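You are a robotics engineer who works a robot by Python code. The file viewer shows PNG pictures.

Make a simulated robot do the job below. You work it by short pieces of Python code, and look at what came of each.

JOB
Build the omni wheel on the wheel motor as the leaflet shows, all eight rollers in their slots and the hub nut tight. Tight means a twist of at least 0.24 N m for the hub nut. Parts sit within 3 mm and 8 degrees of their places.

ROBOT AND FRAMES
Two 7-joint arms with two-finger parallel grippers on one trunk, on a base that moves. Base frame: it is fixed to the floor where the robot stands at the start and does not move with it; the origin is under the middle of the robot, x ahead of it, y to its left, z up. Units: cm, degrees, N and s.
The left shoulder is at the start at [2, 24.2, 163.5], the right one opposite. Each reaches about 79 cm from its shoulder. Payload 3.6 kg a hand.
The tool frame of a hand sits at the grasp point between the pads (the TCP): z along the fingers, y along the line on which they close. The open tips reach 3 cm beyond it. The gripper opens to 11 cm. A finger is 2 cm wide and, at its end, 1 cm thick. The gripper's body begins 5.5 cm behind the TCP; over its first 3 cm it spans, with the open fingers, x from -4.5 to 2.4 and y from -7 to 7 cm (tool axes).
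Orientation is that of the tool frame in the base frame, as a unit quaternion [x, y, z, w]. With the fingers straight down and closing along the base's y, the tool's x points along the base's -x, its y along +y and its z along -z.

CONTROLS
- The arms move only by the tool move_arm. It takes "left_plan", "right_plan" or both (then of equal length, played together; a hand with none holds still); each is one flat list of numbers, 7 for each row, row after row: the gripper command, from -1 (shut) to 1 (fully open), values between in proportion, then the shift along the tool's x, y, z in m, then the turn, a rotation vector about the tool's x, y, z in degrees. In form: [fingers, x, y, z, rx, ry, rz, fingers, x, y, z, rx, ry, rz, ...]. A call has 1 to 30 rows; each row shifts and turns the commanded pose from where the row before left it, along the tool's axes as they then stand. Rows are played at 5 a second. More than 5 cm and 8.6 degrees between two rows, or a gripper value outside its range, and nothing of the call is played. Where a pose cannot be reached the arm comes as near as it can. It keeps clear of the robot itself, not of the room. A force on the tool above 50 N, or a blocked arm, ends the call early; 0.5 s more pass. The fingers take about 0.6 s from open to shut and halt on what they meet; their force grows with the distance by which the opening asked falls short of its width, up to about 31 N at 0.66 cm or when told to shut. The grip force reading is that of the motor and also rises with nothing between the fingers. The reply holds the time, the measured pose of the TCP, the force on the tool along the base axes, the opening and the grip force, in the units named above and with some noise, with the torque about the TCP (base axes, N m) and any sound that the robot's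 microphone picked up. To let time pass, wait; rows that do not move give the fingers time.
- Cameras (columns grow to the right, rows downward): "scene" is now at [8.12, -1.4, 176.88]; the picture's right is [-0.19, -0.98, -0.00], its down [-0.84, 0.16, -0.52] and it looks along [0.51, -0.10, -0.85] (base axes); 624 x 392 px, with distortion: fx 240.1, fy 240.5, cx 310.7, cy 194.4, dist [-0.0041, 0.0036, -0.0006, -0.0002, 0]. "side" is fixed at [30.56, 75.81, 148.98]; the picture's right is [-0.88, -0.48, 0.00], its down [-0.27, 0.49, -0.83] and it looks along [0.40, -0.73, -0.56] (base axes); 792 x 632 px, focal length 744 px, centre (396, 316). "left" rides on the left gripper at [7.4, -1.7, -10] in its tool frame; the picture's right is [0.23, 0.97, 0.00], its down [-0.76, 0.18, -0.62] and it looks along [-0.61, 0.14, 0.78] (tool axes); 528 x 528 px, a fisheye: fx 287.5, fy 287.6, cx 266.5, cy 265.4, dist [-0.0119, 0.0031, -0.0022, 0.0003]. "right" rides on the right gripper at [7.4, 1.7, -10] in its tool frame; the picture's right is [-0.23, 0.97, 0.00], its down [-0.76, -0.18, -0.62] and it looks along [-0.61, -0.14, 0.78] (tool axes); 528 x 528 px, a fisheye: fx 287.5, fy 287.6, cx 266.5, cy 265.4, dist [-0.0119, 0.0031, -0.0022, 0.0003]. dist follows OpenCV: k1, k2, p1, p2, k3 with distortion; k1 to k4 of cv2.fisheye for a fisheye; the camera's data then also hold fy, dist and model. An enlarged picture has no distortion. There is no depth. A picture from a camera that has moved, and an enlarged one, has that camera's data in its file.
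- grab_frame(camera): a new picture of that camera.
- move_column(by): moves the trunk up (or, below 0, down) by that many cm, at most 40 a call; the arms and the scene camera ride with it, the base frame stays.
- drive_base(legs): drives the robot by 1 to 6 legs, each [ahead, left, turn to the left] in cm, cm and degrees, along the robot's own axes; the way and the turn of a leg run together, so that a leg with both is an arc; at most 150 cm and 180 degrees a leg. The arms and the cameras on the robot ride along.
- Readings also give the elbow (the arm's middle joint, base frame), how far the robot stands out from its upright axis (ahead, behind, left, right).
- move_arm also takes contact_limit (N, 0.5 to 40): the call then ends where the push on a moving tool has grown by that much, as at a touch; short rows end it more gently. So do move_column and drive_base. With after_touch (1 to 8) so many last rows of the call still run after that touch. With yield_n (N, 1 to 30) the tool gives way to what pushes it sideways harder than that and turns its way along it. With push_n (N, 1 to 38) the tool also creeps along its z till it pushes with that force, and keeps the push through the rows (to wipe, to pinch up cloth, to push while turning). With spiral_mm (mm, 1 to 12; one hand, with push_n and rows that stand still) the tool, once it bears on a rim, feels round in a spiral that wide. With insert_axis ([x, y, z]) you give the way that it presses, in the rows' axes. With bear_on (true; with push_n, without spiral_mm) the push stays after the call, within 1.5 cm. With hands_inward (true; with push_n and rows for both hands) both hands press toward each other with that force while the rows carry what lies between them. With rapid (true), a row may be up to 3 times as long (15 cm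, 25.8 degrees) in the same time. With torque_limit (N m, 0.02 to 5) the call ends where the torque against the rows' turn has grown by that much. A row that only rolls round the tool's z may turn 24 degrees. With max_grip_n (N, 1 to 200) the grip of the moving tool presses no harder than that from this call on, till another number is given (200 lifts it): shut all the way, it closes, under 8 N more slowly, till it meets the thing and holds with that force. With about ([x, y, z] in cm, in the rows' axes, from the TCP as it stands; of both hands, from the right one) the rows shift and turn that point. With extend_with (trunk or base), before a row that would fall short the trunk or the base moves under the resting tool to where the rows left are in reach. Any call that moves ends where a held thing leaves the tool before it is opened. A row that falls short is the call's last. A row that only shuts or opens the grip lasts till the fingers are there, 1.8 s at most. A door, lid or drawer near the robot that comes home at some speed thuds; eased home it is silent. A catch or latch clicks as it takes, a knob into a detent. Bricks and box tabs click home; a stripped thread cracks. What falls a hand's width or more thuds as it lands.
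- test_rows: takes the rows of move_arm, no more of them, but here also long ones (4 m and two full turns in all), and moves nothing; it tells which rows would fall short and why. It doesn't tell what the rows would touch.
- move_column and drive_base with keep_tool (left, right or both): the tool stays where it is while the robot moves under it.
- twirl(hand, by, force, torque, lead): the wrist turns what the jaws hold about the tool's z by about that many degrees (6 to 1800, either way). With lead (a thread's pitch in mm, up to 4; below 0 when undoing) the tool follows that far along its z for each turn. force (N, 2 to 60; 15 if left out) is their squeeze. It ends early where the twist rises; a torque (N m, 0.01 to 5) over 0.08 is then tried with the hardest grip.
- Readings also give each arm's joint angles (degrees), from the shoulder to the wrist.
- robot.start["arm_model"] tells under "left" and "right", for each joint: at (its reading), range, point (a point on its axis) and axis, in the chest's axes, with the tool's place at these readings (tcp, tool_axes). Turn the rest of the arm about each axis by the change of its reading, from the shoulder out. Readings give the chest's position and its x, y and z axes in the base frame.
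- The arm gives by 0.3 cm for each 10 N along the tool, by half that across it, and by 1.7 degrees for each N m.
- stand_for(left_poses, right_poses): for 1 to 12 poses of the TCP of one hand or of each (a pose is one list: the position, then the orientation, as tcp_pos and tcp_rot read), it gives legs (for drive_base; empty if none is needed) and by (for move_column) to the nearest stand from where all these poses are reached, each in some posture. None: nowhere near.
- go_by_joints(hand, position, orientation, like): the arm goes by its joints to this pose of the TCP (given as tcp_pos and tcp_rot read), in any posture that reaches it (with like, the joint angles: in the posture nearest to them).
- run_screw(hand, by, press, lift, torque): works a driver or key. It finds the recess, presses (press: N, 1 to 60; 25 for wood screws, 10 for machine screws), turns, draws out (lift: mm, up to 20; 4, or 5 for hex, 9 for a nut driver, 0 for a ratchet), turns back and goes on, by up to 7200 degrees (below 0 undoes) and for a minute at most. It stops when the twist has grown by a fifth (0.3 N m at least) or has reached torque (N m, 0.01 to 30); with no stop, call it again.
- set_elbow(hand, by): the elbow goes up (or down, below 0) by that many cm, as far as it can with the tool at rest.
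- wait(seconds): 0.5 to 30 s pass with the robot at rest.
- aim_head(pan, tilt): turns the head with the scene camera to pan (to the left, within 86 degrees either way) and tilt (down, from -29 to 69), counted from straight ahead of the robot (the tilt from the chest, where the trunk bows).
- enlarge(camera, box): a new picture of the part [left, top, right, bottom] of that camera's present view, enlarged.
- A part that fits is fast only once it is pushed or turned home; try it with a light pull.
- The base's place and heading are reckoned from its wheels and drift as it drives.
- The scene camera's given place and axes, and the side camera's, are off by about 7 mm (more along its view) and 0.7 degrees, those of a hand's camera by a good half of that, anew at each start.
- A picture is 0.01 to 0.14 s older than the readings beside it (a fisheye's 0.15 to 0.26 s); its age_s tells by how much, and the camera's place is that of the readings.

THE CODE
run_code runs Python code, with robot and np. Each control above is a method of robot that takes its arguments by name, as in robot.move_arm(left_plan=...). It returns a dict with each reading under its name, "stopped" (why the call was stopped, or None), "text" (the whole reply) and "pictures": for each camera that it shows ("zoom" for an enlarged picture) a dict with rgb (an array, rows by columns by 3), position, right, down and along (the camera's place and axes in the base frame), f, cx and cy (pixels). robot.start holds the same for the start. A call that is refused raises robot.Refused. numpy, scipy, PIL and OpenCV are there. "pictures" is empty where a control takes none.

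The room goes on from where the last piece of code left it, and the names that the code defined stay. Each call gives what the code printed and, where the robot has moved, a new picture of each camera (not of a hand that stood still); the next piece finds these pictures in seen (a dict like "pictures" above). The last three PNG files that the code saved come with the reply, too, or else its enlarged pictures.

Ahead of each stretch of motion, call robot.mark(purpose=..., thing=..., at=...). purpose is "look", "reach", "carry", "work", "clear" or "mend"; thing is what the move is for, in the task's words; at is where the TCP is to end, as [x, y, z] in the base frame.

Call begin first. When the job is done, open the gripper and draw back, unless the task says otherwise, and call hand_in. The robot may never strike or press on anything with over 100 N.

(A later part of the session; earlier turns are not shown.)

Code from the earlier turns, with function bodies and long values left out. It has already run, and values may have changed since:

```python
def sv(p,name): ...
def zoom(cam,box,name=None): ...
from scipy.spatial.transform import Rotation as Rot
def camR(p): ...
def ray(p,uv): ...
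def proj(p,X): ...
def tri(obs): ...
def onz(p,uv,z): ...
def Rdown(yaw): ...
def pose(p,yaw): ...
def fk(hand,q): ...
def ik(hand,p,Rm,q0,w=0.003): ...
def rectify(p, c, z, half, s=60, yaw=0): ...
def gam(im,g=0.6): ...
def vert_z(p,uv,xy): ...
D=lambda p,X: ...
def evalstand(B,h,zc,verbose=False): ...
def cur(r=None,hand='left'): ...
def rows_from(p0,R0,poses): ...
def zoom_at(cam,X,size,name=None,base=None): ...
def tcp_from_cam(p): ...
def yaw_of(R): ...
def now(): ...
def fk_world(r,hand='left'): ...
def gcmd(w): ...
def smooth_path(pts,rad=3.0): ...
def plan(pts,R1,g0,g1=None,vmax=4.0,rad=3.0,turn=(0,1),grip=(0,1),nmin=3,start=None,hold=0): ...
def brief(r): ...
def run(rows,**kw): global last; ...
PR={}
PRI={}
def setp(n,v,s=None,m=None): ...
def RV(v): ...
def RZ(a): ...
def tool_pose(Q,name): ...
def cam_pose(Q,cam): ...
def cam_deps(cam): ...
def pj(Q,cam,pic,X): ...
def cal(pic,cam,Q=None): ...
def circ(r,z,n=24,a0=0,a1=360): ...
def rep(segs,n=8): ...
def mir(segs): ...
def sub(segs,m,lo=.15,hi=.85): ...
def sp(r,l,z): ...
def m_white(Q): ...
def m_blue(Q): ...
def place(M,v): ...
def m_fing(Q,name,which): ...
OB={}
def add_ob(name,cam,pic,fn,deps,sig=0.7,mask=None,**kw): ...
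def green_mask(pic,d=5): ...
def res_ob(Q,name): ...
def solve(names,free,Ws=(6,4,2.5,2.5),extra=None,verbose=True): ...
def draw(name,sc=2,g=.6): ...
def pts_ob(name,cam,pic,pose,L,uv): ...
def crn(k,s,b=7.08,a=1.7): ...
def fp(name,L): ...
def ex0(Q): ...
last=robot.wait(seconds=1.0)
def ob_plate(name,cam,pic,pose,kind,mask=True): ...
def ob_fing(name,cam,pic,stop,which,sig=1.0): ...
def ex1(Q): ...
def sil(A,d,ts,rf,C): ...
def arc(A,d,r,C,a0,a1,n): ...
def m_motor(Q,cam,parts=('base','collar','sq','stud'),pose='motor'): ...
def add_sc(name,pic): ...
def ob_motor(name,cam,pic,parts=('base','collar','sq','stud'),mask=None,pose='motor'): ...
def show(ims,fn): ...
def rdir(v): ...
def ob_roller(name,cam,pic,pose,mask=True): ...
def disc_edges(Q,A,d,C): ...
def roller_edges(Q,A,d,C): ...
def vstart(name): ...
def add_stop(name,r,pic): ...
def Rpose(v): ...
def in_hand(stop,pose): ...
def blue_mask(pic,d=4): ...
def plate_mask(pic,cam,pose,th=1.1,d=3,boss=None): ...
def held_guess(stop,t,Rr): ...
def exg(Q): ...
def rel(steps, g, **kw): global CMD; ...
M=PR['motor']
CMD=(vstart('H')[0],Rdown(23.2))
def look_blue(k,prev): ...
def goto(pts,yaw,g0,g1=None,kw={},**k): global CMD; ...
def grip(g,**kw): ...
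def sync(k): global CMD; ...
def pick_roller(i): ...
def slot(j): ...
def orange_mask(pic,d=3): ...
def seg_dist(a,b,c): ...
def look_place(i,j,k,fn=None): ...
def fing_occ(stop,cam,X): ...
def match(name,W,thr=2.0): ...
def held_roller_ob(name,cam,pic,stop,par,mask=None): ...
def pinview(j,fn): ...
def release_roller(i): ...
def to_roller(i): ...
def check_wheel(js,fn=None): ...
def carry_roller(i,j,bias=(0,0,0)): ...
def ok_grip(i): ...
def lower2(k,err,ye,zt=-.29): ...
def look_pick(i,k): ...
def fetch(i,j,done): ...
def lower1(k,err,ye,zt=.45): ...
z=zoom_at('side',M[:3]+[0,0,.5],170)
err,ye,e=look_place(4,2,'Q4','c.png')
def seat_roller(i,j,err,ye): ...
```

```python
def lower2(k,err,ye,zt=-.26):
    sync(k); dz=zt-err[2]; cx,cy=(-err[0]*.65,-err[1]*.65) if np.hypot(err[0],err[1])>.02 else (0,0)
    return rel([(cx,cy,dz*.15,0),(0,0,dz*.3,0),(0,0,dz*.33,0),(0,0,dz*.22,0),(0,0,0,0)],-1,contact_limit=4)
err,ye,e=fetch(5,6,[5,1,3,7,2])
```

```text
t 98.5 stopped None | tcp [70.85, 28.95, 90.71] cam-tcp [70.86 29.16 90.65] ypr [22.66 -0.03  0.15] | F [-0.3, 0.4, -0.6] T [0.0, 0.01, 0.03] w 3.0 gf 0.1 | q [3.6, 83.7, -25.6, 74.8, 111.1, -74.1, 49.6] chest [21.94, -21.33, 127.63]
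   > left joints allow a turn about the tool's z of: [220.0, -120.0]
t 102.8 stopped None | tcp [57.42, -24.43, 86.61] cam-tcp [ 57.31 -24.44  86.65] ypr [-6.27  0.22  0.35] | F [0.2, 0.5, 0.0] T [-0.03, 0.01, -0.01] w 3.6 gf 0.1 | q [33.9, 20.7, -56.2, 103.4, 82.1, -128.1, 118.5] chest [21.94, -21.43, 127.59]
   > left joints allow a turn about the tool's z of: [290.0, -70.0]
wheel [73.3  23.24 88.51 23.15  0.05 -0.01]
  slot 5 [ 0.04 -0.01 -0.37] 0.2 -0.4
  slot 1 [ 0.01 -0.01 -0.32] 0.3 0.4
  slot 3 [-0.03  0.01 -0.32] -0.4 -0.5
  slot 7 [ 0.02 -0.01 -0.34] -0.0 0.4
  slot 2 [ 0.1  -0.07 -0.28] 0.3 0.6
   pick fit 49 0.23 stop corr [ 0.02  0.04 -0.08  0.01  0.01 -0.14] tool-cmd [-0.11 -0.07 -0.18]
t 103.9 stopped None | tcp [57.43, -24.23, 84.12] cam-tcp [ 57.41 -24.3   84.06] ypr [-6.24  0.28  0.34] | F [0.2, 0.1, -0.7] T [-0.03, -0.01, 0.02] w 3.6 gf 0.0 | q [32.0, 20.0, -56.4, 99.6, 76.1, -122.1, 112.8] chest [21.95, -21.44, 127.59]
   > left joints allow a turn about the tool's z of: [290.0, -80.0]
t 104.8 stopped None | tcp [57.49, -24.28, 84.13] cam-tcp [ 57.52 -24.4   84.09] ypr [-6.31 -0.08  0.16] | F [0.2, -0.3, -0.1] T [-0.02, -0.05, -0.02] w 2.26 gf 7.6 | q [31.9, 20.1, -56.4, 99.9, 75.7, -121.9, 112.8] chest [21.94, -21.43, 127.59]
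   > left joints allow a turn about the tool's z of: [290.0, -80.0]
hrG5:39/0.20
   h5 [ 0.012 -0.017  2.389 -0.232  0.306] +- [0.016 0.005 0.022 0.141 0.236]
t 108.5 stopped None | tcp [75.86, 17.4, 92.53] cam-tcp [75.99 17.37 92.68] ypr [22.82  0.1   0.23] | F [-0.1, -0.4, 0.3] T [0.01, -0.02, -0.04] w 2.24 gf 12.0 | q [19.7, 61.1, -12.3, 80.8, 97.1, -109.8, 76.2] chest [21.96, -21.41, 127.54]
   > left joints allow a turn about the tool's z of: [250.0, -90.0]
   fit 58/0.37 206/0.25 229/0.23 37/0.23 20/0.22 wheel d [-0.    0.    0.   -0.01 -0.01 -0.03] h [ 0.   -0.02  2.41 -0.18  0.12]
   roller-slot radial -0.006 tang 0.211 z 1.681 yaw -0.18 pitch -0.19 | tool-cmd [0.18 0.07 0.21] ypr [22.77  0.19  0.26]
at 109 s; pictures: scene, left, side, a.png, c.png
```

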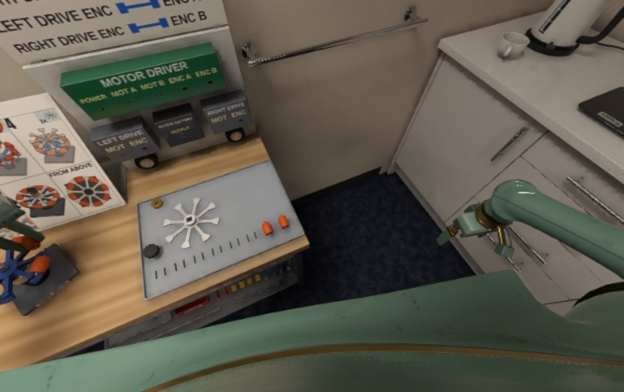

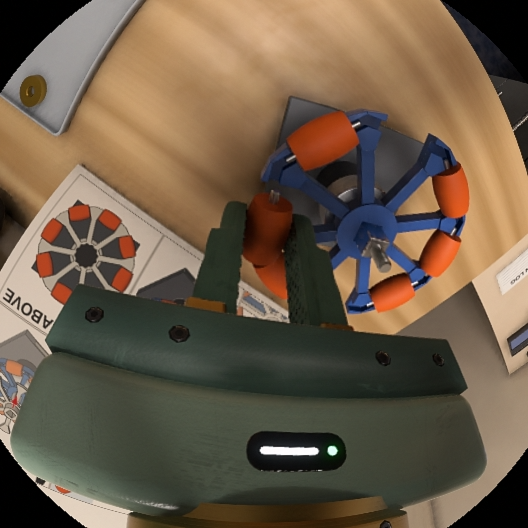

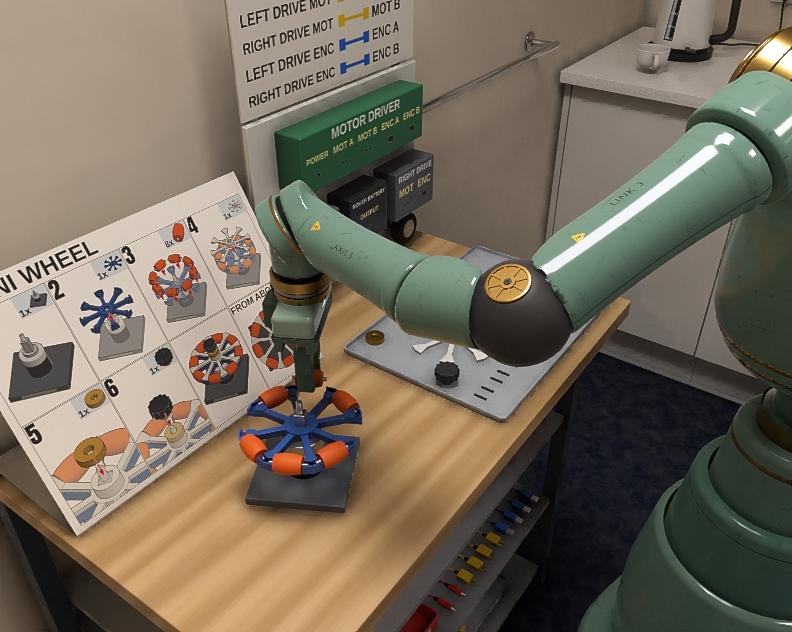

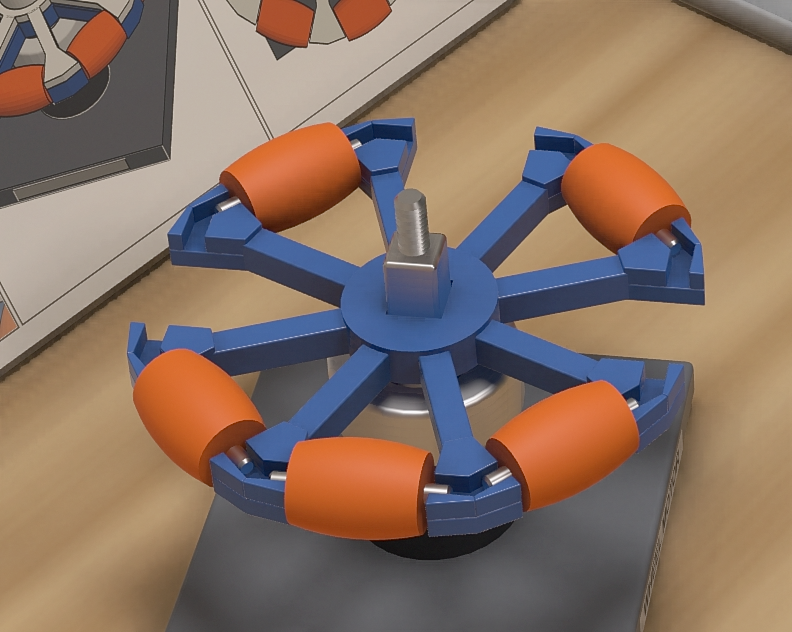

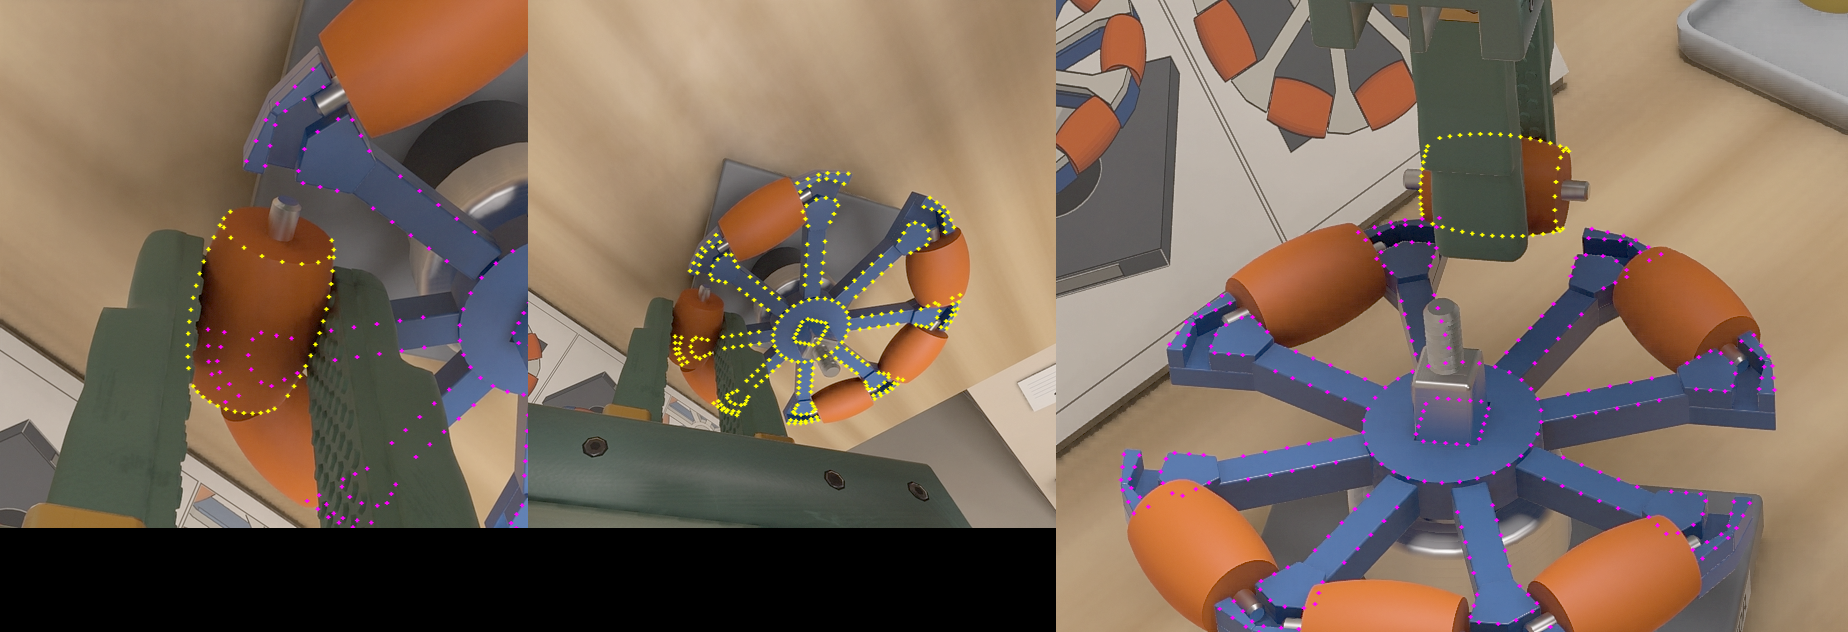

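```python
def seat_roller(i,j,err,ye,e):
    assert np.hypot(err[0],err[1])<.4 and abs(ye)<3
    k='Q%d'%i
    if abs(e[1])>.12:
        sync(k); dz=1.12-err[2]; cx,cy=-err[0]*.8,-err[1]*.8
        rel([(cx*.7,cy*.7,dz*.4,0),(cx*.3,cy*.3,dz*.4,0),(0,0,dz*.2,0),(0,0,0,0),(0,0,0,0)],-1,contact_limit=4)
        k='Qb%d'%i; err,ye,e=look_place(i,j,k); assert abs(e[1])<.14
    r=lower1(k,err,ye); assert not r['stopped']
    err,ye,e=look_place(i,j,'R%d'%i); assert abs(e[0])<.12 and abs(e[1])<.12 and abs(ye)<1.5 and np.abs(PR['wheel'][4:]).max()<.4,'alignment'
    r=lower2('R%d'%i,err,ye)
    err,ye,e=look_place(i,j,'S%d'%i); pinview(j,'b.png'); sync('S%d'%i)
    assert not r['stopped'] and e[2]<-.15 and abs(e[0])<.1 and np.abs(PR['wheel'][4:]).max()<.6,'seat'
seat_roller(5,6,err,ye,e)
```

```text
t 109.7 stopped None | tcp [75.8, 17.22, 91.92] cam-tcp [75.81 17.34 92.01] ypr [22.87  0.17  0.09] | F [-0.6, 0.1, -0.6] T [0.02, 0.02, -0.02] w 2.24 gf 11.0 | q [19.4, 60.6, -12.4, 80.7, 96.3, -108.9, 75.8] chest [21.97, -21.26, 127.53]
   > left joints allow a turn about the tool's z of: [240.0, -90.0]
   fit 50/0.37 202/0.24 231/0.24 38/0.24 20/0.23 wheel d [-0.    0.    0.    0.01  0.01  0.  ] h [-0.01 -0.01  2.43 -0.27  0.07]
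   roller-slot radial 0.123 tang 0.050 z 1.064 yaw -0.06 pitch -0.18 | tool-cmd [ 0.05 -0.11 -0.04] ypr [22.81  0.19  0.16]
t 111.3 stopped None | tcp [75.75, 17.36, 91.38] cam-tcp [75.66 17.31 91.46] ypr [22.81  0.22  0.22] | F [0.3, -0.3, -0.1] T [0.0, -0.03, -0.01] w 2.24 gf 11.6 | q [18.7, 60.3, -12.3, 80.4, 95.5, -107.9, 75.1] chest [21.98, -21.26, 127.53]
   > left joints allow a turn about the tool's z of: [240.0, -90.0]
   fit 48/0.48 201/0.25 228/0.24 38/0.23 18/0.19 wheel d [-0.    0.    0.   -0.04  0.01  0.02] h [-0.   -0.01  2.42 -0.19 -0.06]
   roller-slot radial 0.008 tang -0.071 z 0.497 yaw -0.12 pitch -0.06 | tool-cmd [-0.09 -0.01  0.04] ypr [22.8   0.21  0.2 ]
t 112.5 stopped None | tcp [75.82, 17.24, 90.7] cam-tcp [75.79 17.45 90.63] ypr [22.83  0.11  0.15] | F [1.0, -1.3, 0.9] T [-0.04, 0.01, 0.01] w 2.24 gf 12.0 | q [18.8, 59.4, -12.5, 79.2, 94.1, -106.9, 73.8] chest [21.98, -21.27, 127.53]
   > left joints allow a turn about the tool's z of: [240.0, -100.0]
   fit 51/0.46 194/0.25 225/0.25 38/0.24 17/0.82 wheel d [ 0.  -0.   0.  -0.1  0.1  0.1] h [-0.03 -0.01  2.46 -0.23 -0.35]
   roller-slot radial -0.051 tang 0.060 z -0.256 yaw -0.02 pitch 0.15 | tool-cmd [0.03 0.06 0.04] ypr [22.76  0.34  0.3 ]
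at 113 s; pictures: scene, left, side, b.png
```

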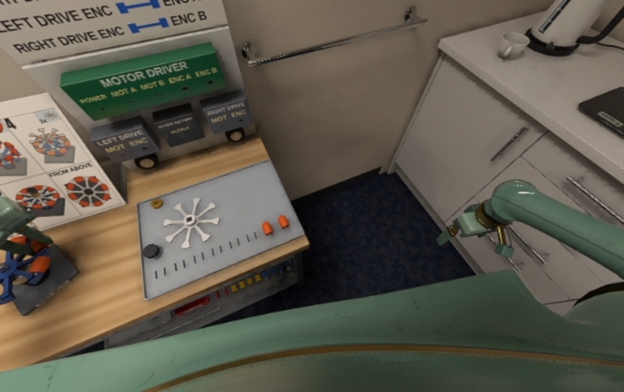

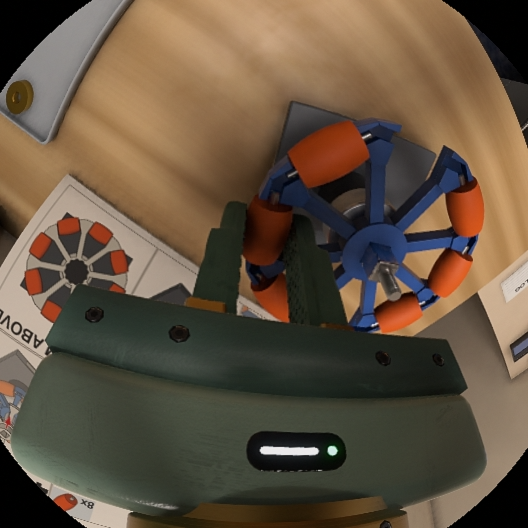

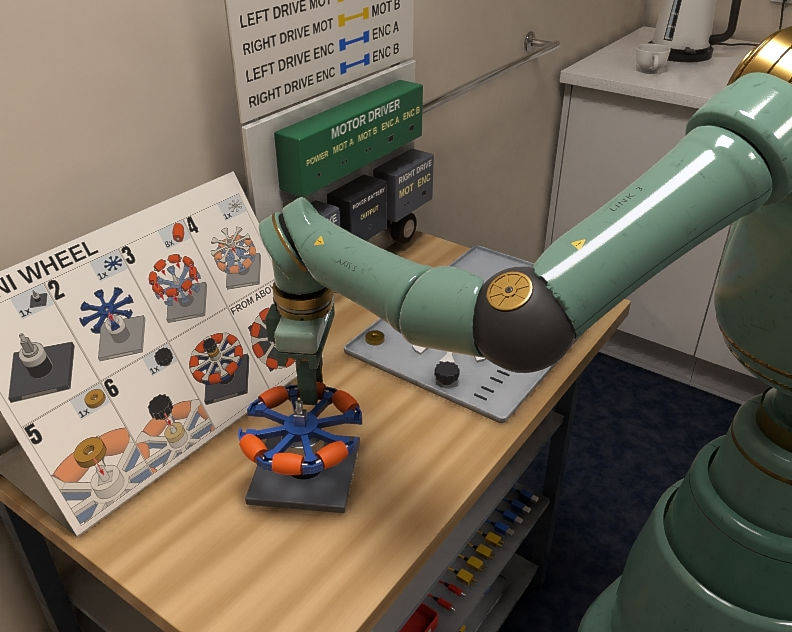

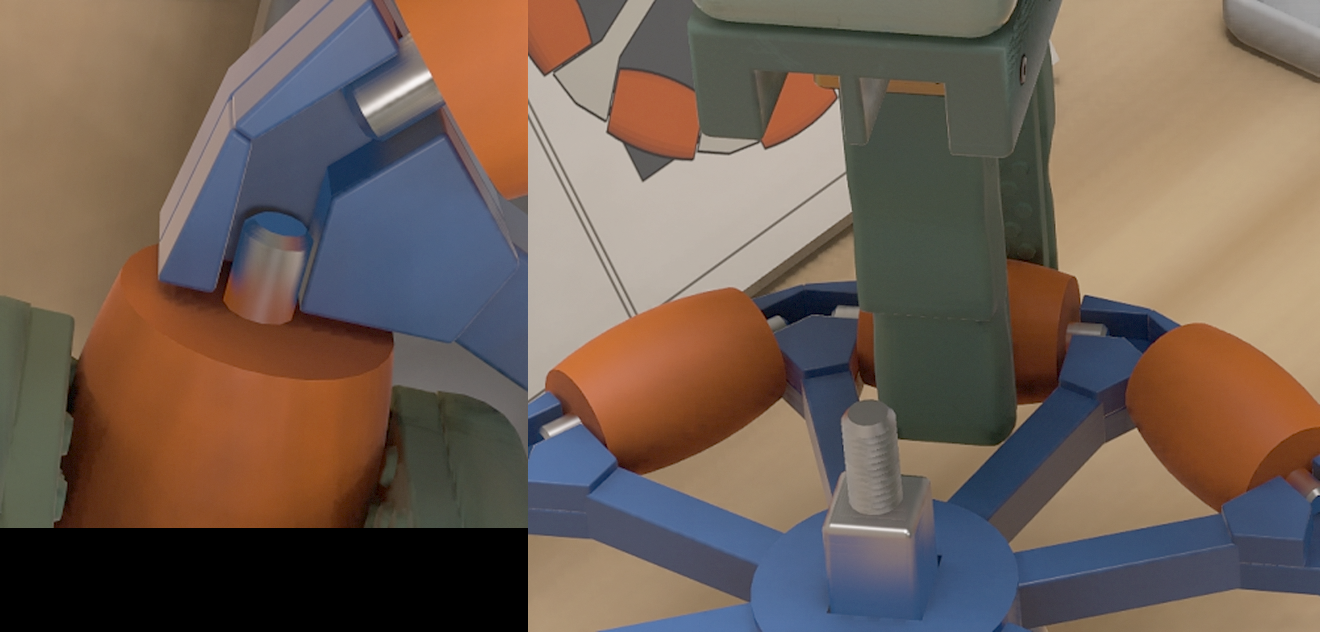

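```python
err,ye,e=fetch(6,0,[5,1,3,7,2,6])
```

```text
t 113.3 stopped None | tcp [75.77, 17.28, 90.73] cam-tcp [75.74 17.48 90.66] ypr [22.84  0.11  0.16] | F [-0.3, 0.6, -0.3] T [0.0, 0.0, -0.05] w 2.84 gf 0.1 | q [18.6, 59.5, -12.5, 79.3, 94.2, -106.8, 73.9] chest [21.98, -21.26, 127.53]
   > left joints allow a turn about the tool's z of: [240.0, -100.0]
t 117.5 stopped None | tcp [56.9, -28.92, 86.6] cam-tcp [ 56.89 -28.86  86.44] ypr [-6.11  0.05  0.29] | F [-0.6, -0.1, -0.8] T [0.01, 0.01, 0.02] w 3.55 gf 0.1 | q [36.3, 13.0, -58.0, 96.4, 79.8, -128.3, 119.7] chest [21.96, -21.29, 127.58]
   > left joints allow a turn about the tool's z of: [290.0, -70.0]
wheel [73.3  23.25 88.51 23.05  0.06  0.01]
  slot 5 [ 0.04 -0.01 -0.37] 0.2 -0.3
  slot 1 [ 0.01 -0.01 -0.32] 0.2 0.3
  slot 3 [-0.04  0.02 -0.33] -0.4 -0.6
  slot 7 [ 0.02 -0.01 -0.34] 0.0 0.3
  slot 2 [ 0.1  -0.06 -0.28] 0.1 0.4
  slot 6 [-0.02  0.05 -0.34] 0.1 -0.4
   pick fit 50 0.22 stop corr [-0.09 -0.06 -0.01 -0.02  0.01 -0.1 ] tool-cmd [-0.19 -0.04 -0.22]
t 118.4 stopped None | tcp [57.03, -28.8, 84.01] cam-tcp [ 57.04 -28.71  83.98] ypr [-6.08  0.15  0.29] | F [0.5, -0.6, 0.1] T [0.01, -0.02, -0.01] w 3.55 gf 0.0 | q [34.9, 12.6, -58.3, 92.6, 74.4, -122.2, 114.2] chest [21.96, -21.29, 127.58]
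   > left joints allow a turn about the tool's z of: [290.0, -70.0]
t 119.7 stopped None | tcp [57.03, -28.82, 84.02] cam-tcp [ 57.04 -28.73  83.99] ypr [-6.08  0.17  0.18] | F [0.8, -0.4, 0.9] T [-0.01, -0.04, 0.0] w 2.25 gf 11.9 | q [34.8, 12.6, -58.3, 92.6, 74.3, -122.1, 114.1] chest [21.96, -21.3, 127.58]
   > left joints allow a turn about the tool's z of: [290.0, -70.0]
hrG6:37/0.17
   h6 [ 0.047 -0.022  2.465 -0.235  0.122] +- [0.016 0.005 0.023 0.149 0.252]
t 124.2 stopped None | tcp [79.48, 25.74, 92.7] cam-tcp [79.26 25.69 92.61] ypr [-67.07  -0.07   0.29] | F [0.5, -0.1, -0.5] T [0.03, 0.0, 0.01] w 2.25 gf 11.5 | q [30.7, 51.9, 2.0, 56.3, 82.2, -115.9, -35.6] chest [21.95, -21.33, 127.57]
   > left joints allow a turn about the tool's z of: [130.0, -210.0]
   fit 59/0.27 223/0.25 188/0.25 38/0.29 31/0.65 wheel d [-0.   -0.01 -0.01 -0.05 -0.03 -0.01] h [ 0.01 -0.02  2.5  -0.09 -0.18]
   roller-slot radial 0.228 tang -0.022 z 1.674 yaw -0.13 pitch 0.06 | tool-cmd [0.2  0.08 0.21] ypr [-67.22   0.08   0.23]
at 124 s; pictures: scene, left, side, a.png, c.png
```

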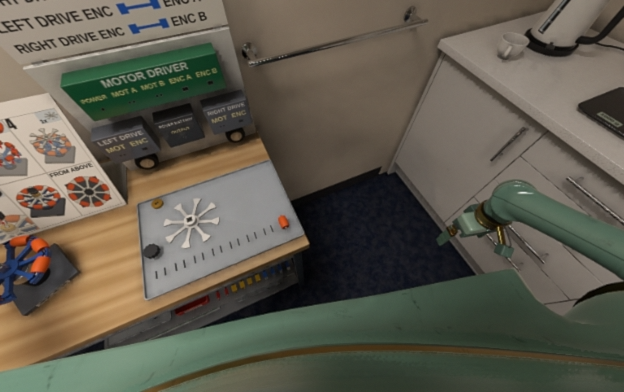

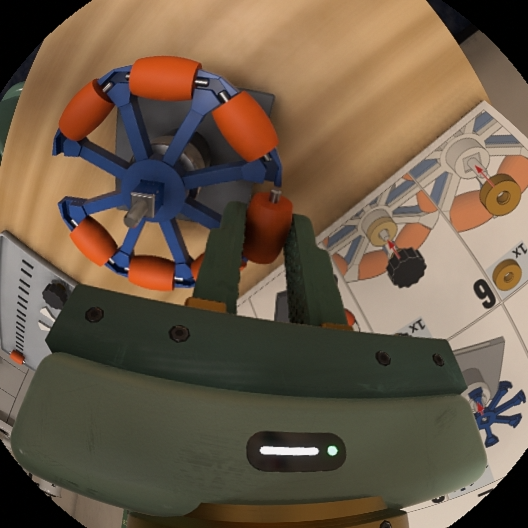

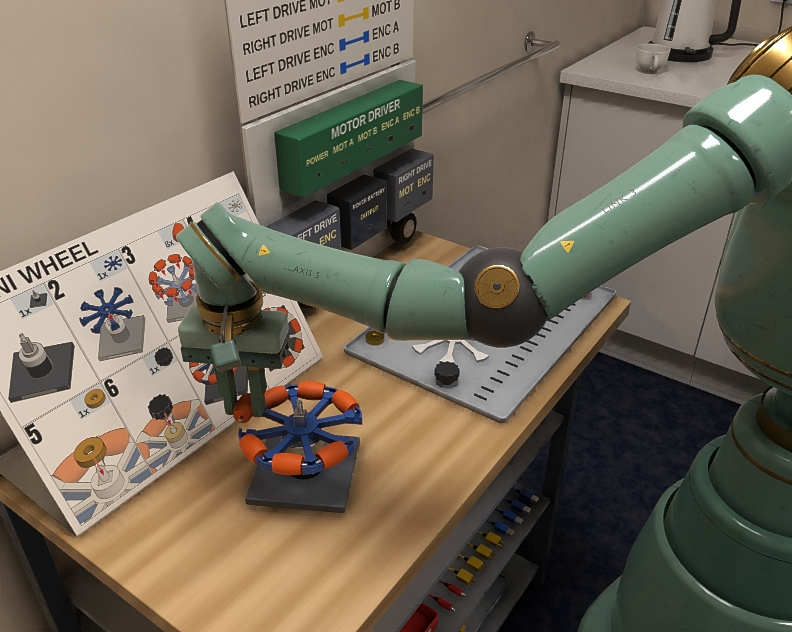

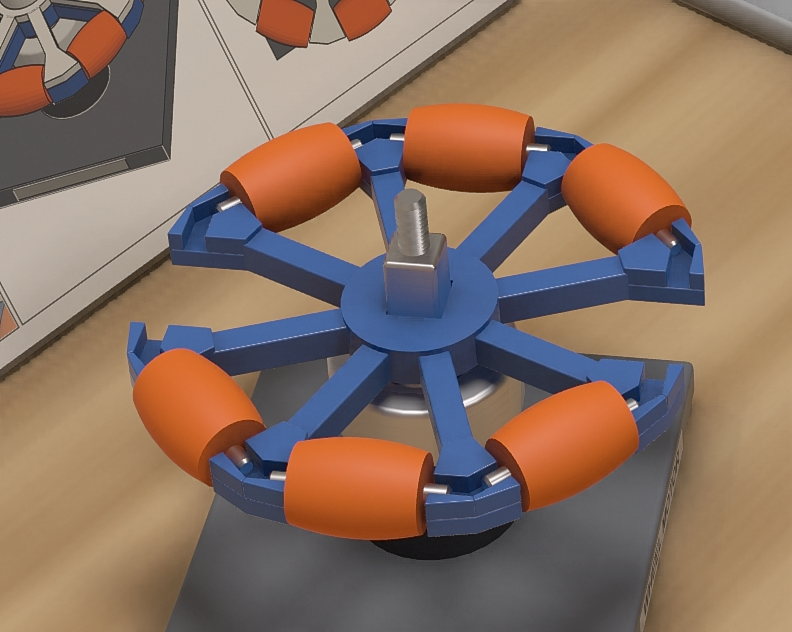

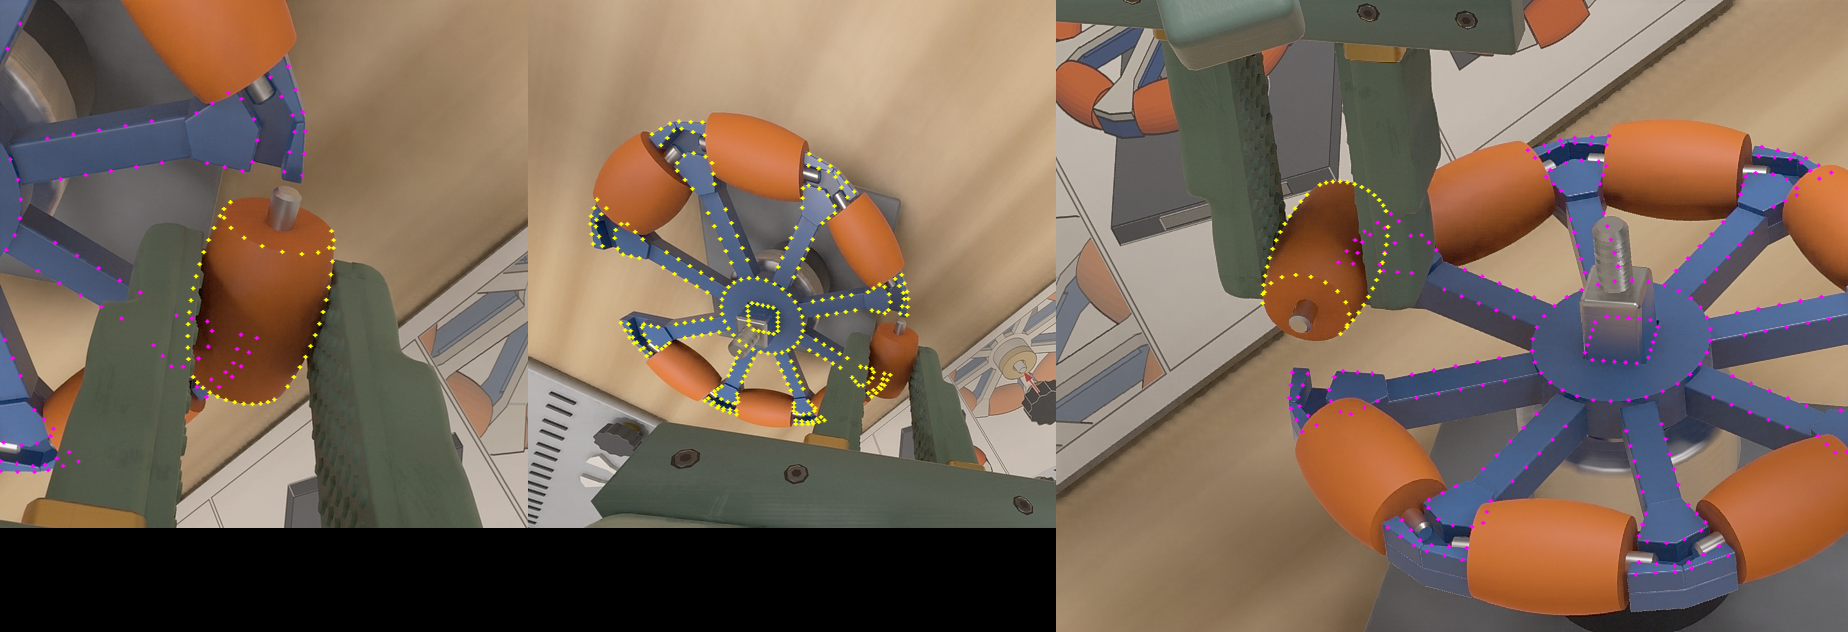

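```python
seat_roller(6,0,err*[1.15,1.15,1],ye,e)
```

```text
t 125.8 stopped None | tcp [79.28, 25.69, 91.43] cam-tcp [79.14 25.61 91.44] ypr [-67.09  -0.04   0.29] | F [0.5, 0.2, -0.8] T [0.04, 0.03, 0.03] w 2.25 gf 12.0 | q [30.1, 51.2, 1.7, 55.1, 80.6, -113.3, -37.4] chest [21.95, -21.33, 127.57]
   > left joints allow a turn about the tool's z of: [130.0, -260.0]
   fit 53/0.28 220/0.25 182/0.25 37/0.22 30/0.24 wheel d [ 0.    0.    0.    0.04  0.01 -0.01] h [ 0.03 -0.02  2.48 -0.03  0.09]
   roller-slot radial 0.051 tang -0.005 z 0.404 yaw -0.14 pitch 0.29 | tool-cmd [ 0.02 -0.01 -0.06] ypr [-67.14   0.04   0.2 ]
t 127.0 stopped None | tcp [79.19, 25.62, 90.68] cam-tcp [79.11 25.51 90.74] ypr [-67.12  -0.01   0.33] | F [-0.8, -0.2, -1.0] T [0.03, 0.02, 0.02] w 2.25 gf 12.2 | q [29.9, 50.8, 1.5, 54.4, 79.8, -112.0, -38.3] chest [21.96, -21.33, 127.57]
   > left joints allow a turn about the tool's z of: [130.0, -260.0]
   fit 48/0.36 220/0.27 180/0.25 36/0.21 26/0.25 wheel d [ 0.   -0.   -0.   -0.01 -0.    0.01] h [ 0.02 -0.02  2.49 -0.16  0.  ]
   roller-slot radial -0.021 tang -0.001 z -0.267 yaw -0.07 pitch 0.24 | tool-cmd [-0.04 -0.01 -0.  ] ypr [-67.2    0.14   0.2 ]
at 127 s; pictures: scene, left, side, b.png
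```

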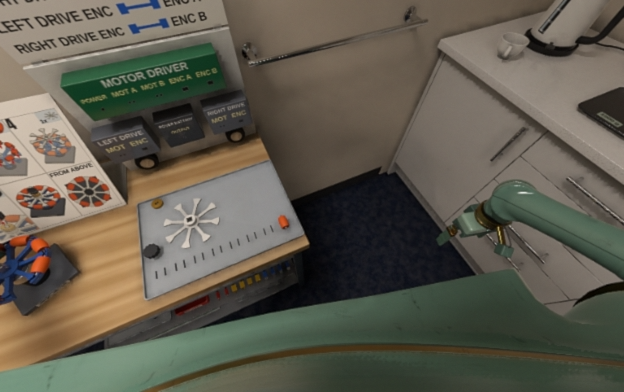

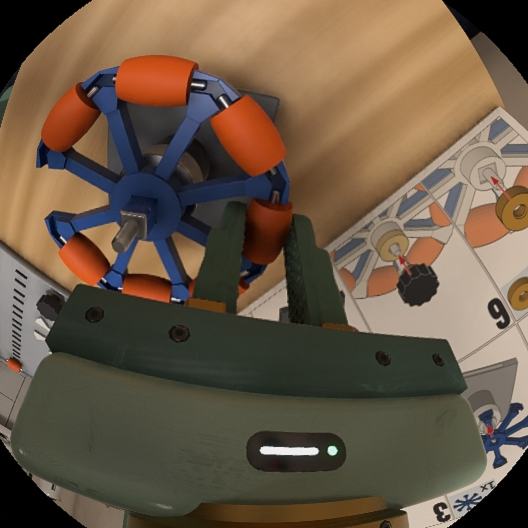

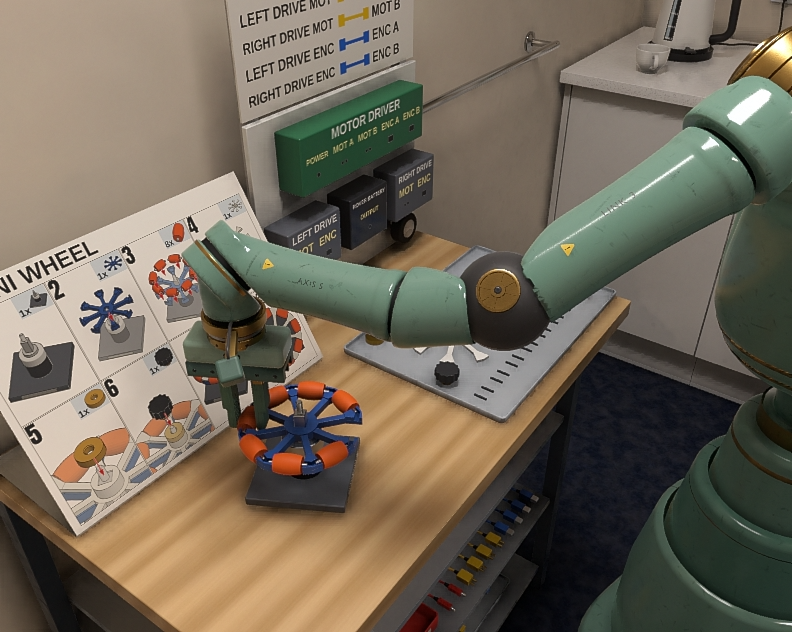

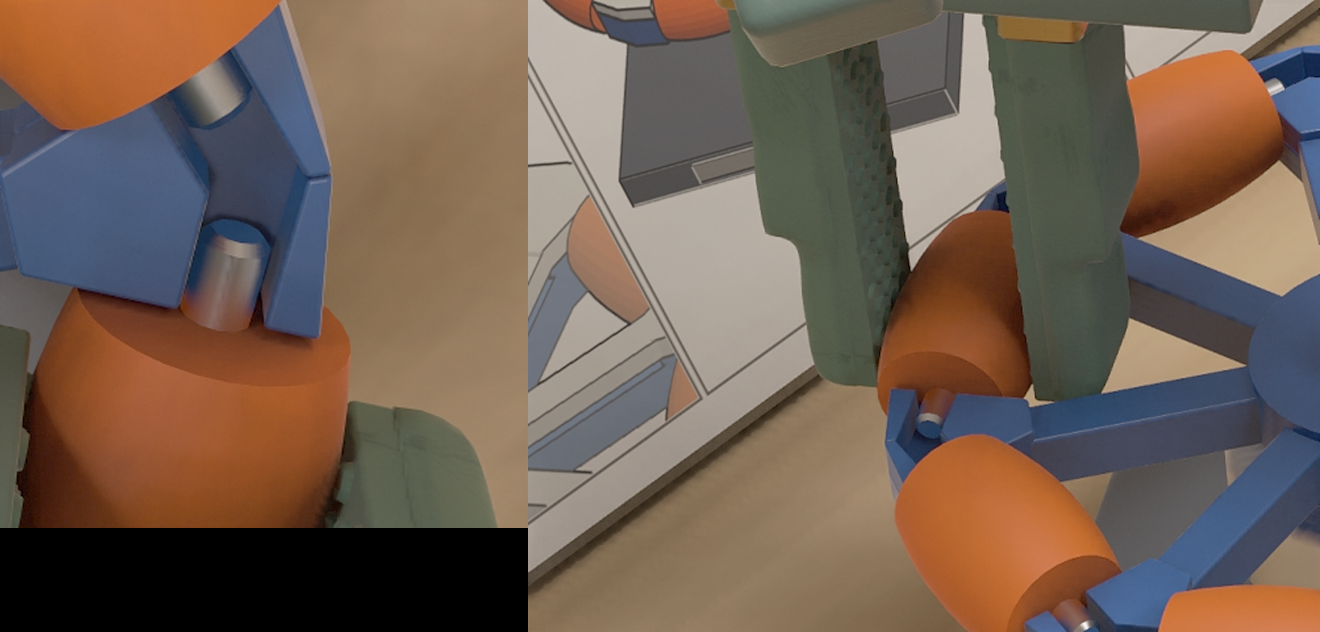

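```python
CMD=(CMD[0],Rot.from_rotvec([.21,.05,-.12],degrees=True)*CMD[1])
err,ye,e=fetch(7,4,[5,1,3,7,2,6,0])
```

```text
t 128.1 stopped None | tcp [79.19, 25.67, 90.65] cam-tcp [79.11 25.54 90.72] ypr [-67.12   0.05   0.37] | F [0.6, -0.3, 0.9] T [0.0, -0.03, -0.01] w 2.94 gf 0.1 | q [30.0, 50.8, 1.4, 54.2, 79.7, -111.9, -38.4] chest [21.96, -21.34, 127.57]
   > left joints allow a turn about the tool's z of: [130.0, -260.0]
t 132.8 stopped None | tcp [56.36, -33.64, 86.71] cam-tcp [ 56.36 -33.52  86.79] ypr [-6.28 -0.1   0.14] | F [0.6, 0.0, -0.7] T [0.01, -0.02, 0.01] w 3.55 gf 0.1 | q [39.1, 5.2, -59.2, 88.2, 77.4, -127.0, 119.2] chest [21.88, -21.46, 127.56]
   > left joints allow a turn about the tool's z of: [290.0, -60.0]
wheel [73.3  23.24 88.5  23.04  0.05  0.01]
  slot 5 [ 0.04 -0.01 -0.37] 0.2 -0.3
  slot 1 [ 0.   -0.02 -0.33] 0.3 0.4
  slot 3 [-0.04  0.02 -0.33] -0.4 -0.6
  slot 7 [ 0.02 -0.01 -0.34] -0.0 0.4
  slot 2 [ 0.1  -0.06 -0.28] 0.1 0.4
  slot 6 [-0.02  0.05 -0.35] 0.2 -0.3
  slot 0 [ 0.02 -0.02 -0.32] -0.3 0.2
   pick fit 50 0.13 stop corr [ 0.03 -0.03  0.01 -0.01  0.02 -0.04] tool-cmd [-0.12 -0.12  0.03]
t 133.9 stopped None | tcp [56.43, -33.4, 84.08] cam-tcp [ 56.42 -33.35  84.21] ypr [-6.38 -0.04  0.12] | F [-0.4, 0.1, -0.2] T [0.0, 0.02, 0.01] w 3.55 gf 0.1 | q [37.7, 5.1, -60.0, 84.3, 71.9, -120.1, 113.5] chest [21.88, -21.45, 127.56]
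   > left joints allow a turn about the tool's z of: [290.0, -70.0]
t 135.4 stopped None | tcp [56.46, -33.43, 84.1] cam-tcp [ 56.46 -33.37  84.23] ypr [-6.41  0.01  0.11] | F [0.2, 0.6, 1.0] T [-0.02, 0.0, 0.04] w 2.26 gf 12.3 | q [37.8, 5.1, -59.9, 84.2, 72.0, -120.1, 113.4] chest [21.89, -21.45, 127.56]
   > left joints allow a turn about the tool's z of: [290.0, -70.0]
hrG7:39/0.21
   h7 [ 0.105 -0.02   2.469 -0.166  0.32 ] +- [0.015 0.005 0.022 0.143 0.234]
t 140.0 stopped None | tcp [67.48, 20.69, 92.28] cam-tcp [67.59 20.57 92.31] ypr [-66.82  -0.05  -0.07] | F [-0.3, 0.6, -0.9] T [0.01, -0.02, 0.0] w 2.26 gf 11.8 | q [-9.8, 52.1, 21.9, 98.3, 95.8, -121.3, -11.7] chest [21.88, -21.42, 127.57]
   > left joints allow a turn about the tool's z of: [160.0, -180.0]
   fit 49/0.50 188/0.23 187/0.24 37/0.31 38/0.32 wheel d [ 0.    0.   -0.   -0.01  0.02 -0.04] h [ 0.07 -0.01  2.51 -0.07 -0.06]
   roller-slot radial -0.103 tang 0.007 z 1.298 yaw 0.01 pitch 0.15 | tool-cmd [ 0.07  0.07 -0.17] ypr [-67.03  -0.03  -0.08]
at 140 s; pictures: scene, left, side, a.png, c.png
```

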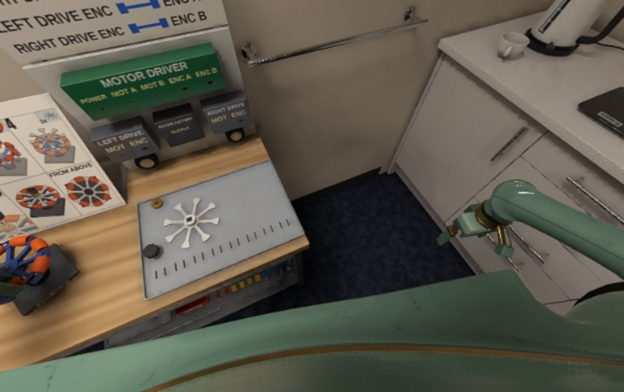

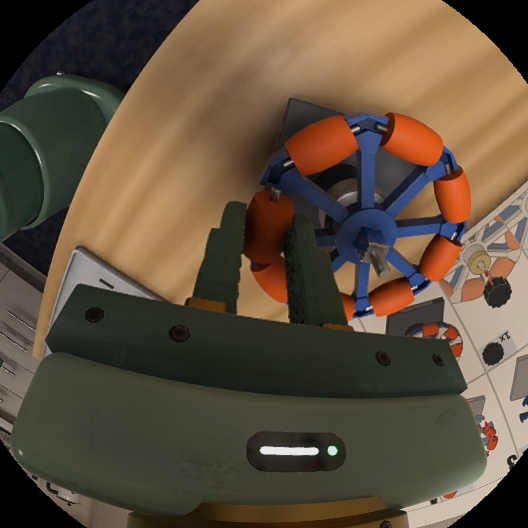

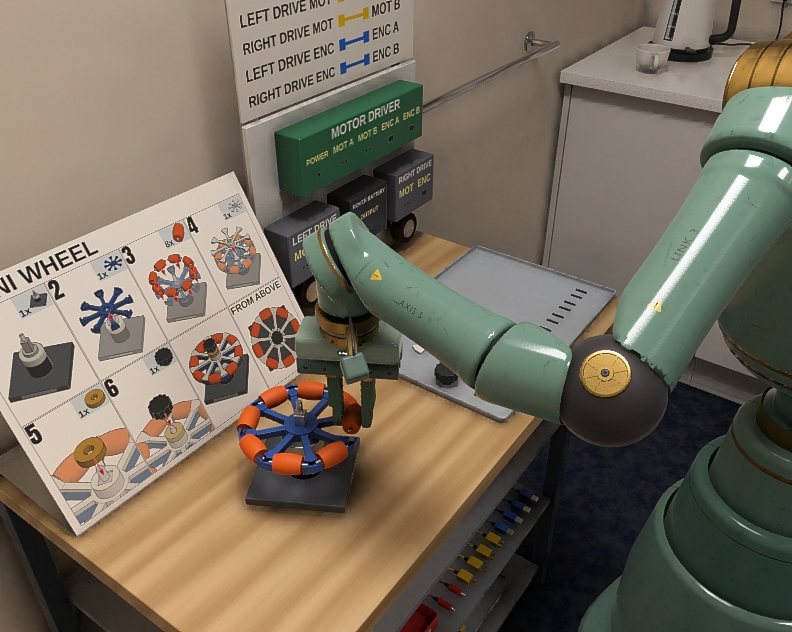

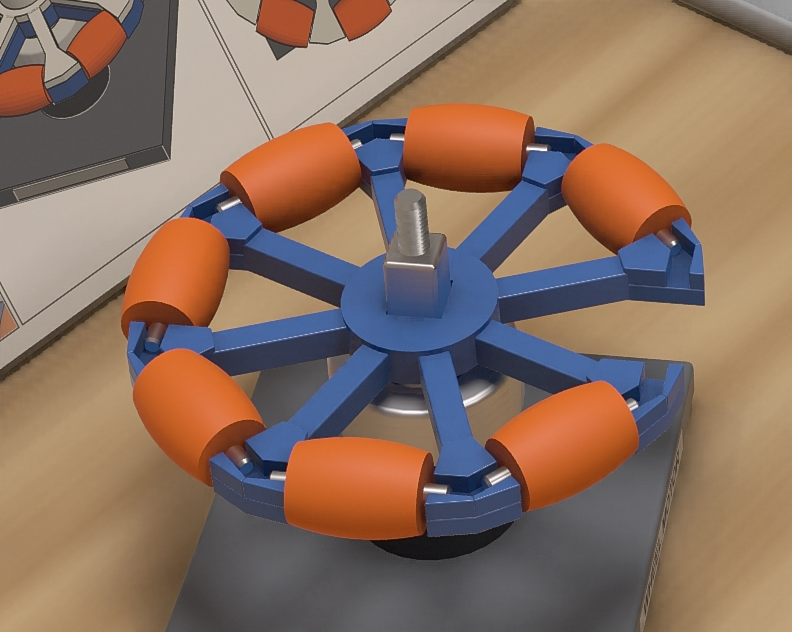

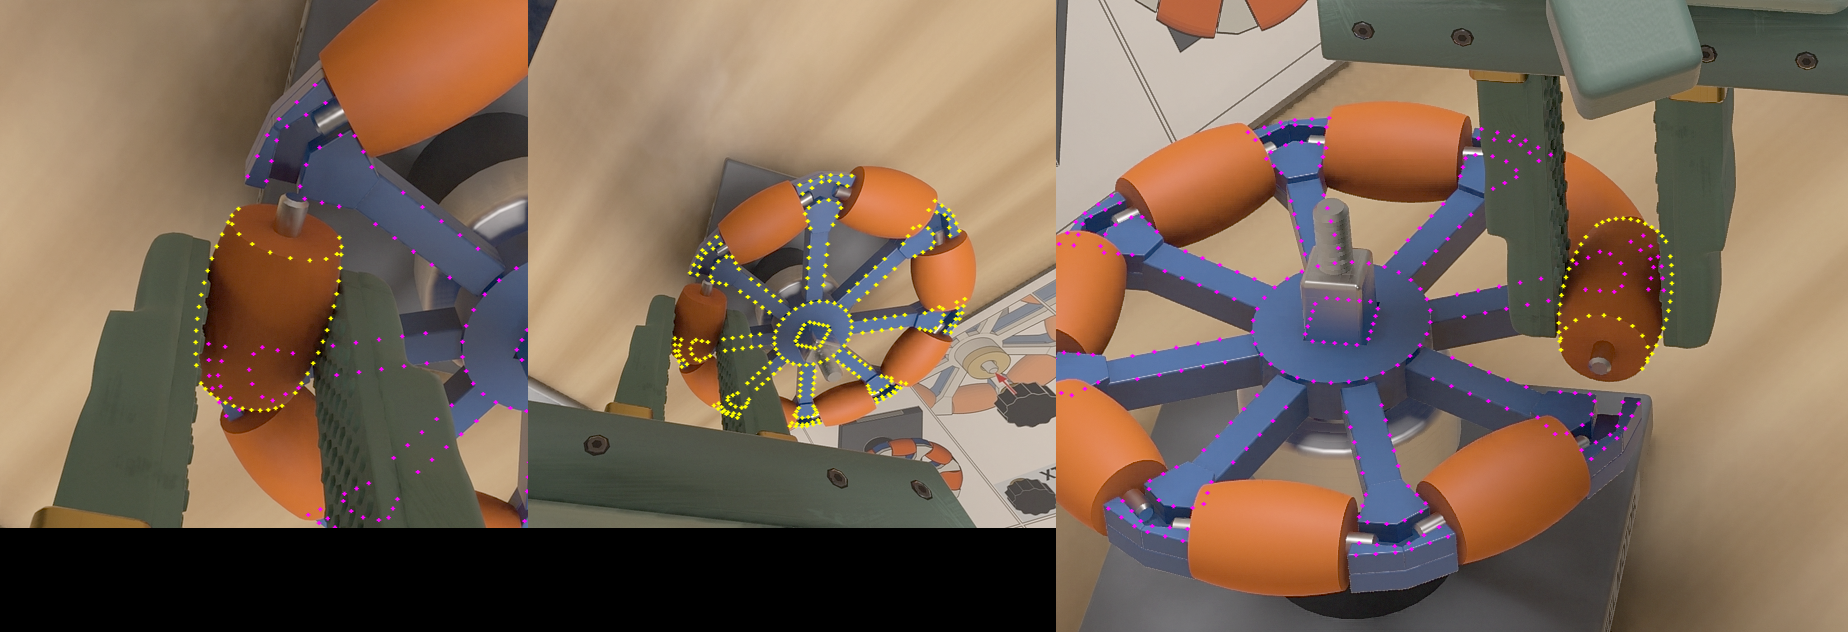

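```python
seat_roller(7,4,err,ye,e); print(last['left_elbow'])
```

```text
t 141.5 stopped None | tcp [67.5, 20.66, 91.62] cam-tcp [67.37 20.7  91.61] ypr [-66.85   0.03  -0.01] | F [-0.5, 1.2, -0.7] T [0.04, 0.0, 0.01] w 2.26 gf 12.1 | q [-9.1, 50.4, 21.9, 97.6, 94.1, -121.6, -12.8] chest [21.87, -21.42, 127.59]
   > left joints allow a turn about the tool's z of: [160.0, -180.0]
   fit 50/0.33 181/0.24 185/0.24 39/0.19 37/0.26 wheel d [-0.01  0.    0.   -0.33  0.   -0.01] h [ 0.07 -0.02  2.51 -0.03 -0.06]
   roller-slot radial -0.095 tang -0.012 z 0.572 yaw 0.43 pitch 0.01 | tool-cmd [0.05 0.07 0.12] ypr [-66.91   0.02   0.04]
t 142.7 stopped None | tcp [67.34, 20.56, 90.82] cam-tcp [67.35 20.73 90.82] ypr [-66.86   0.05   0.02] | F [0.4, 0.0, 0.6] T [-0.01, 0.0, -0.01] w 2.26 gf 11.8 | q [-8.8, 49.5, 21.4, 96.9, 92.6, -120.6, -13.9] chest [21.88, -21.42, 127.59]
   > left joints allow a turn about the tool's z of: [150.0, -180.0]
   fit 49/0.29 187/0.24 192/0.24 39/0.23 36/0.27 wheel d [ 0.    0.   -0.   -0.05 -0.01  0.01] h [ 0.05 -0.01  2.55 -0.17 -0.29]
   roller-slot radial -0.007 tang 0.037 z -0.182 yaw 0.49 pitch 0.31 | tool-cmd [-0.03 -0.02  0.12] ypr [-67.04   0.    -0.02]
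[38.56, 24.24, 107.67]
at 143 s; pictures: scene, left, side, b.png
```

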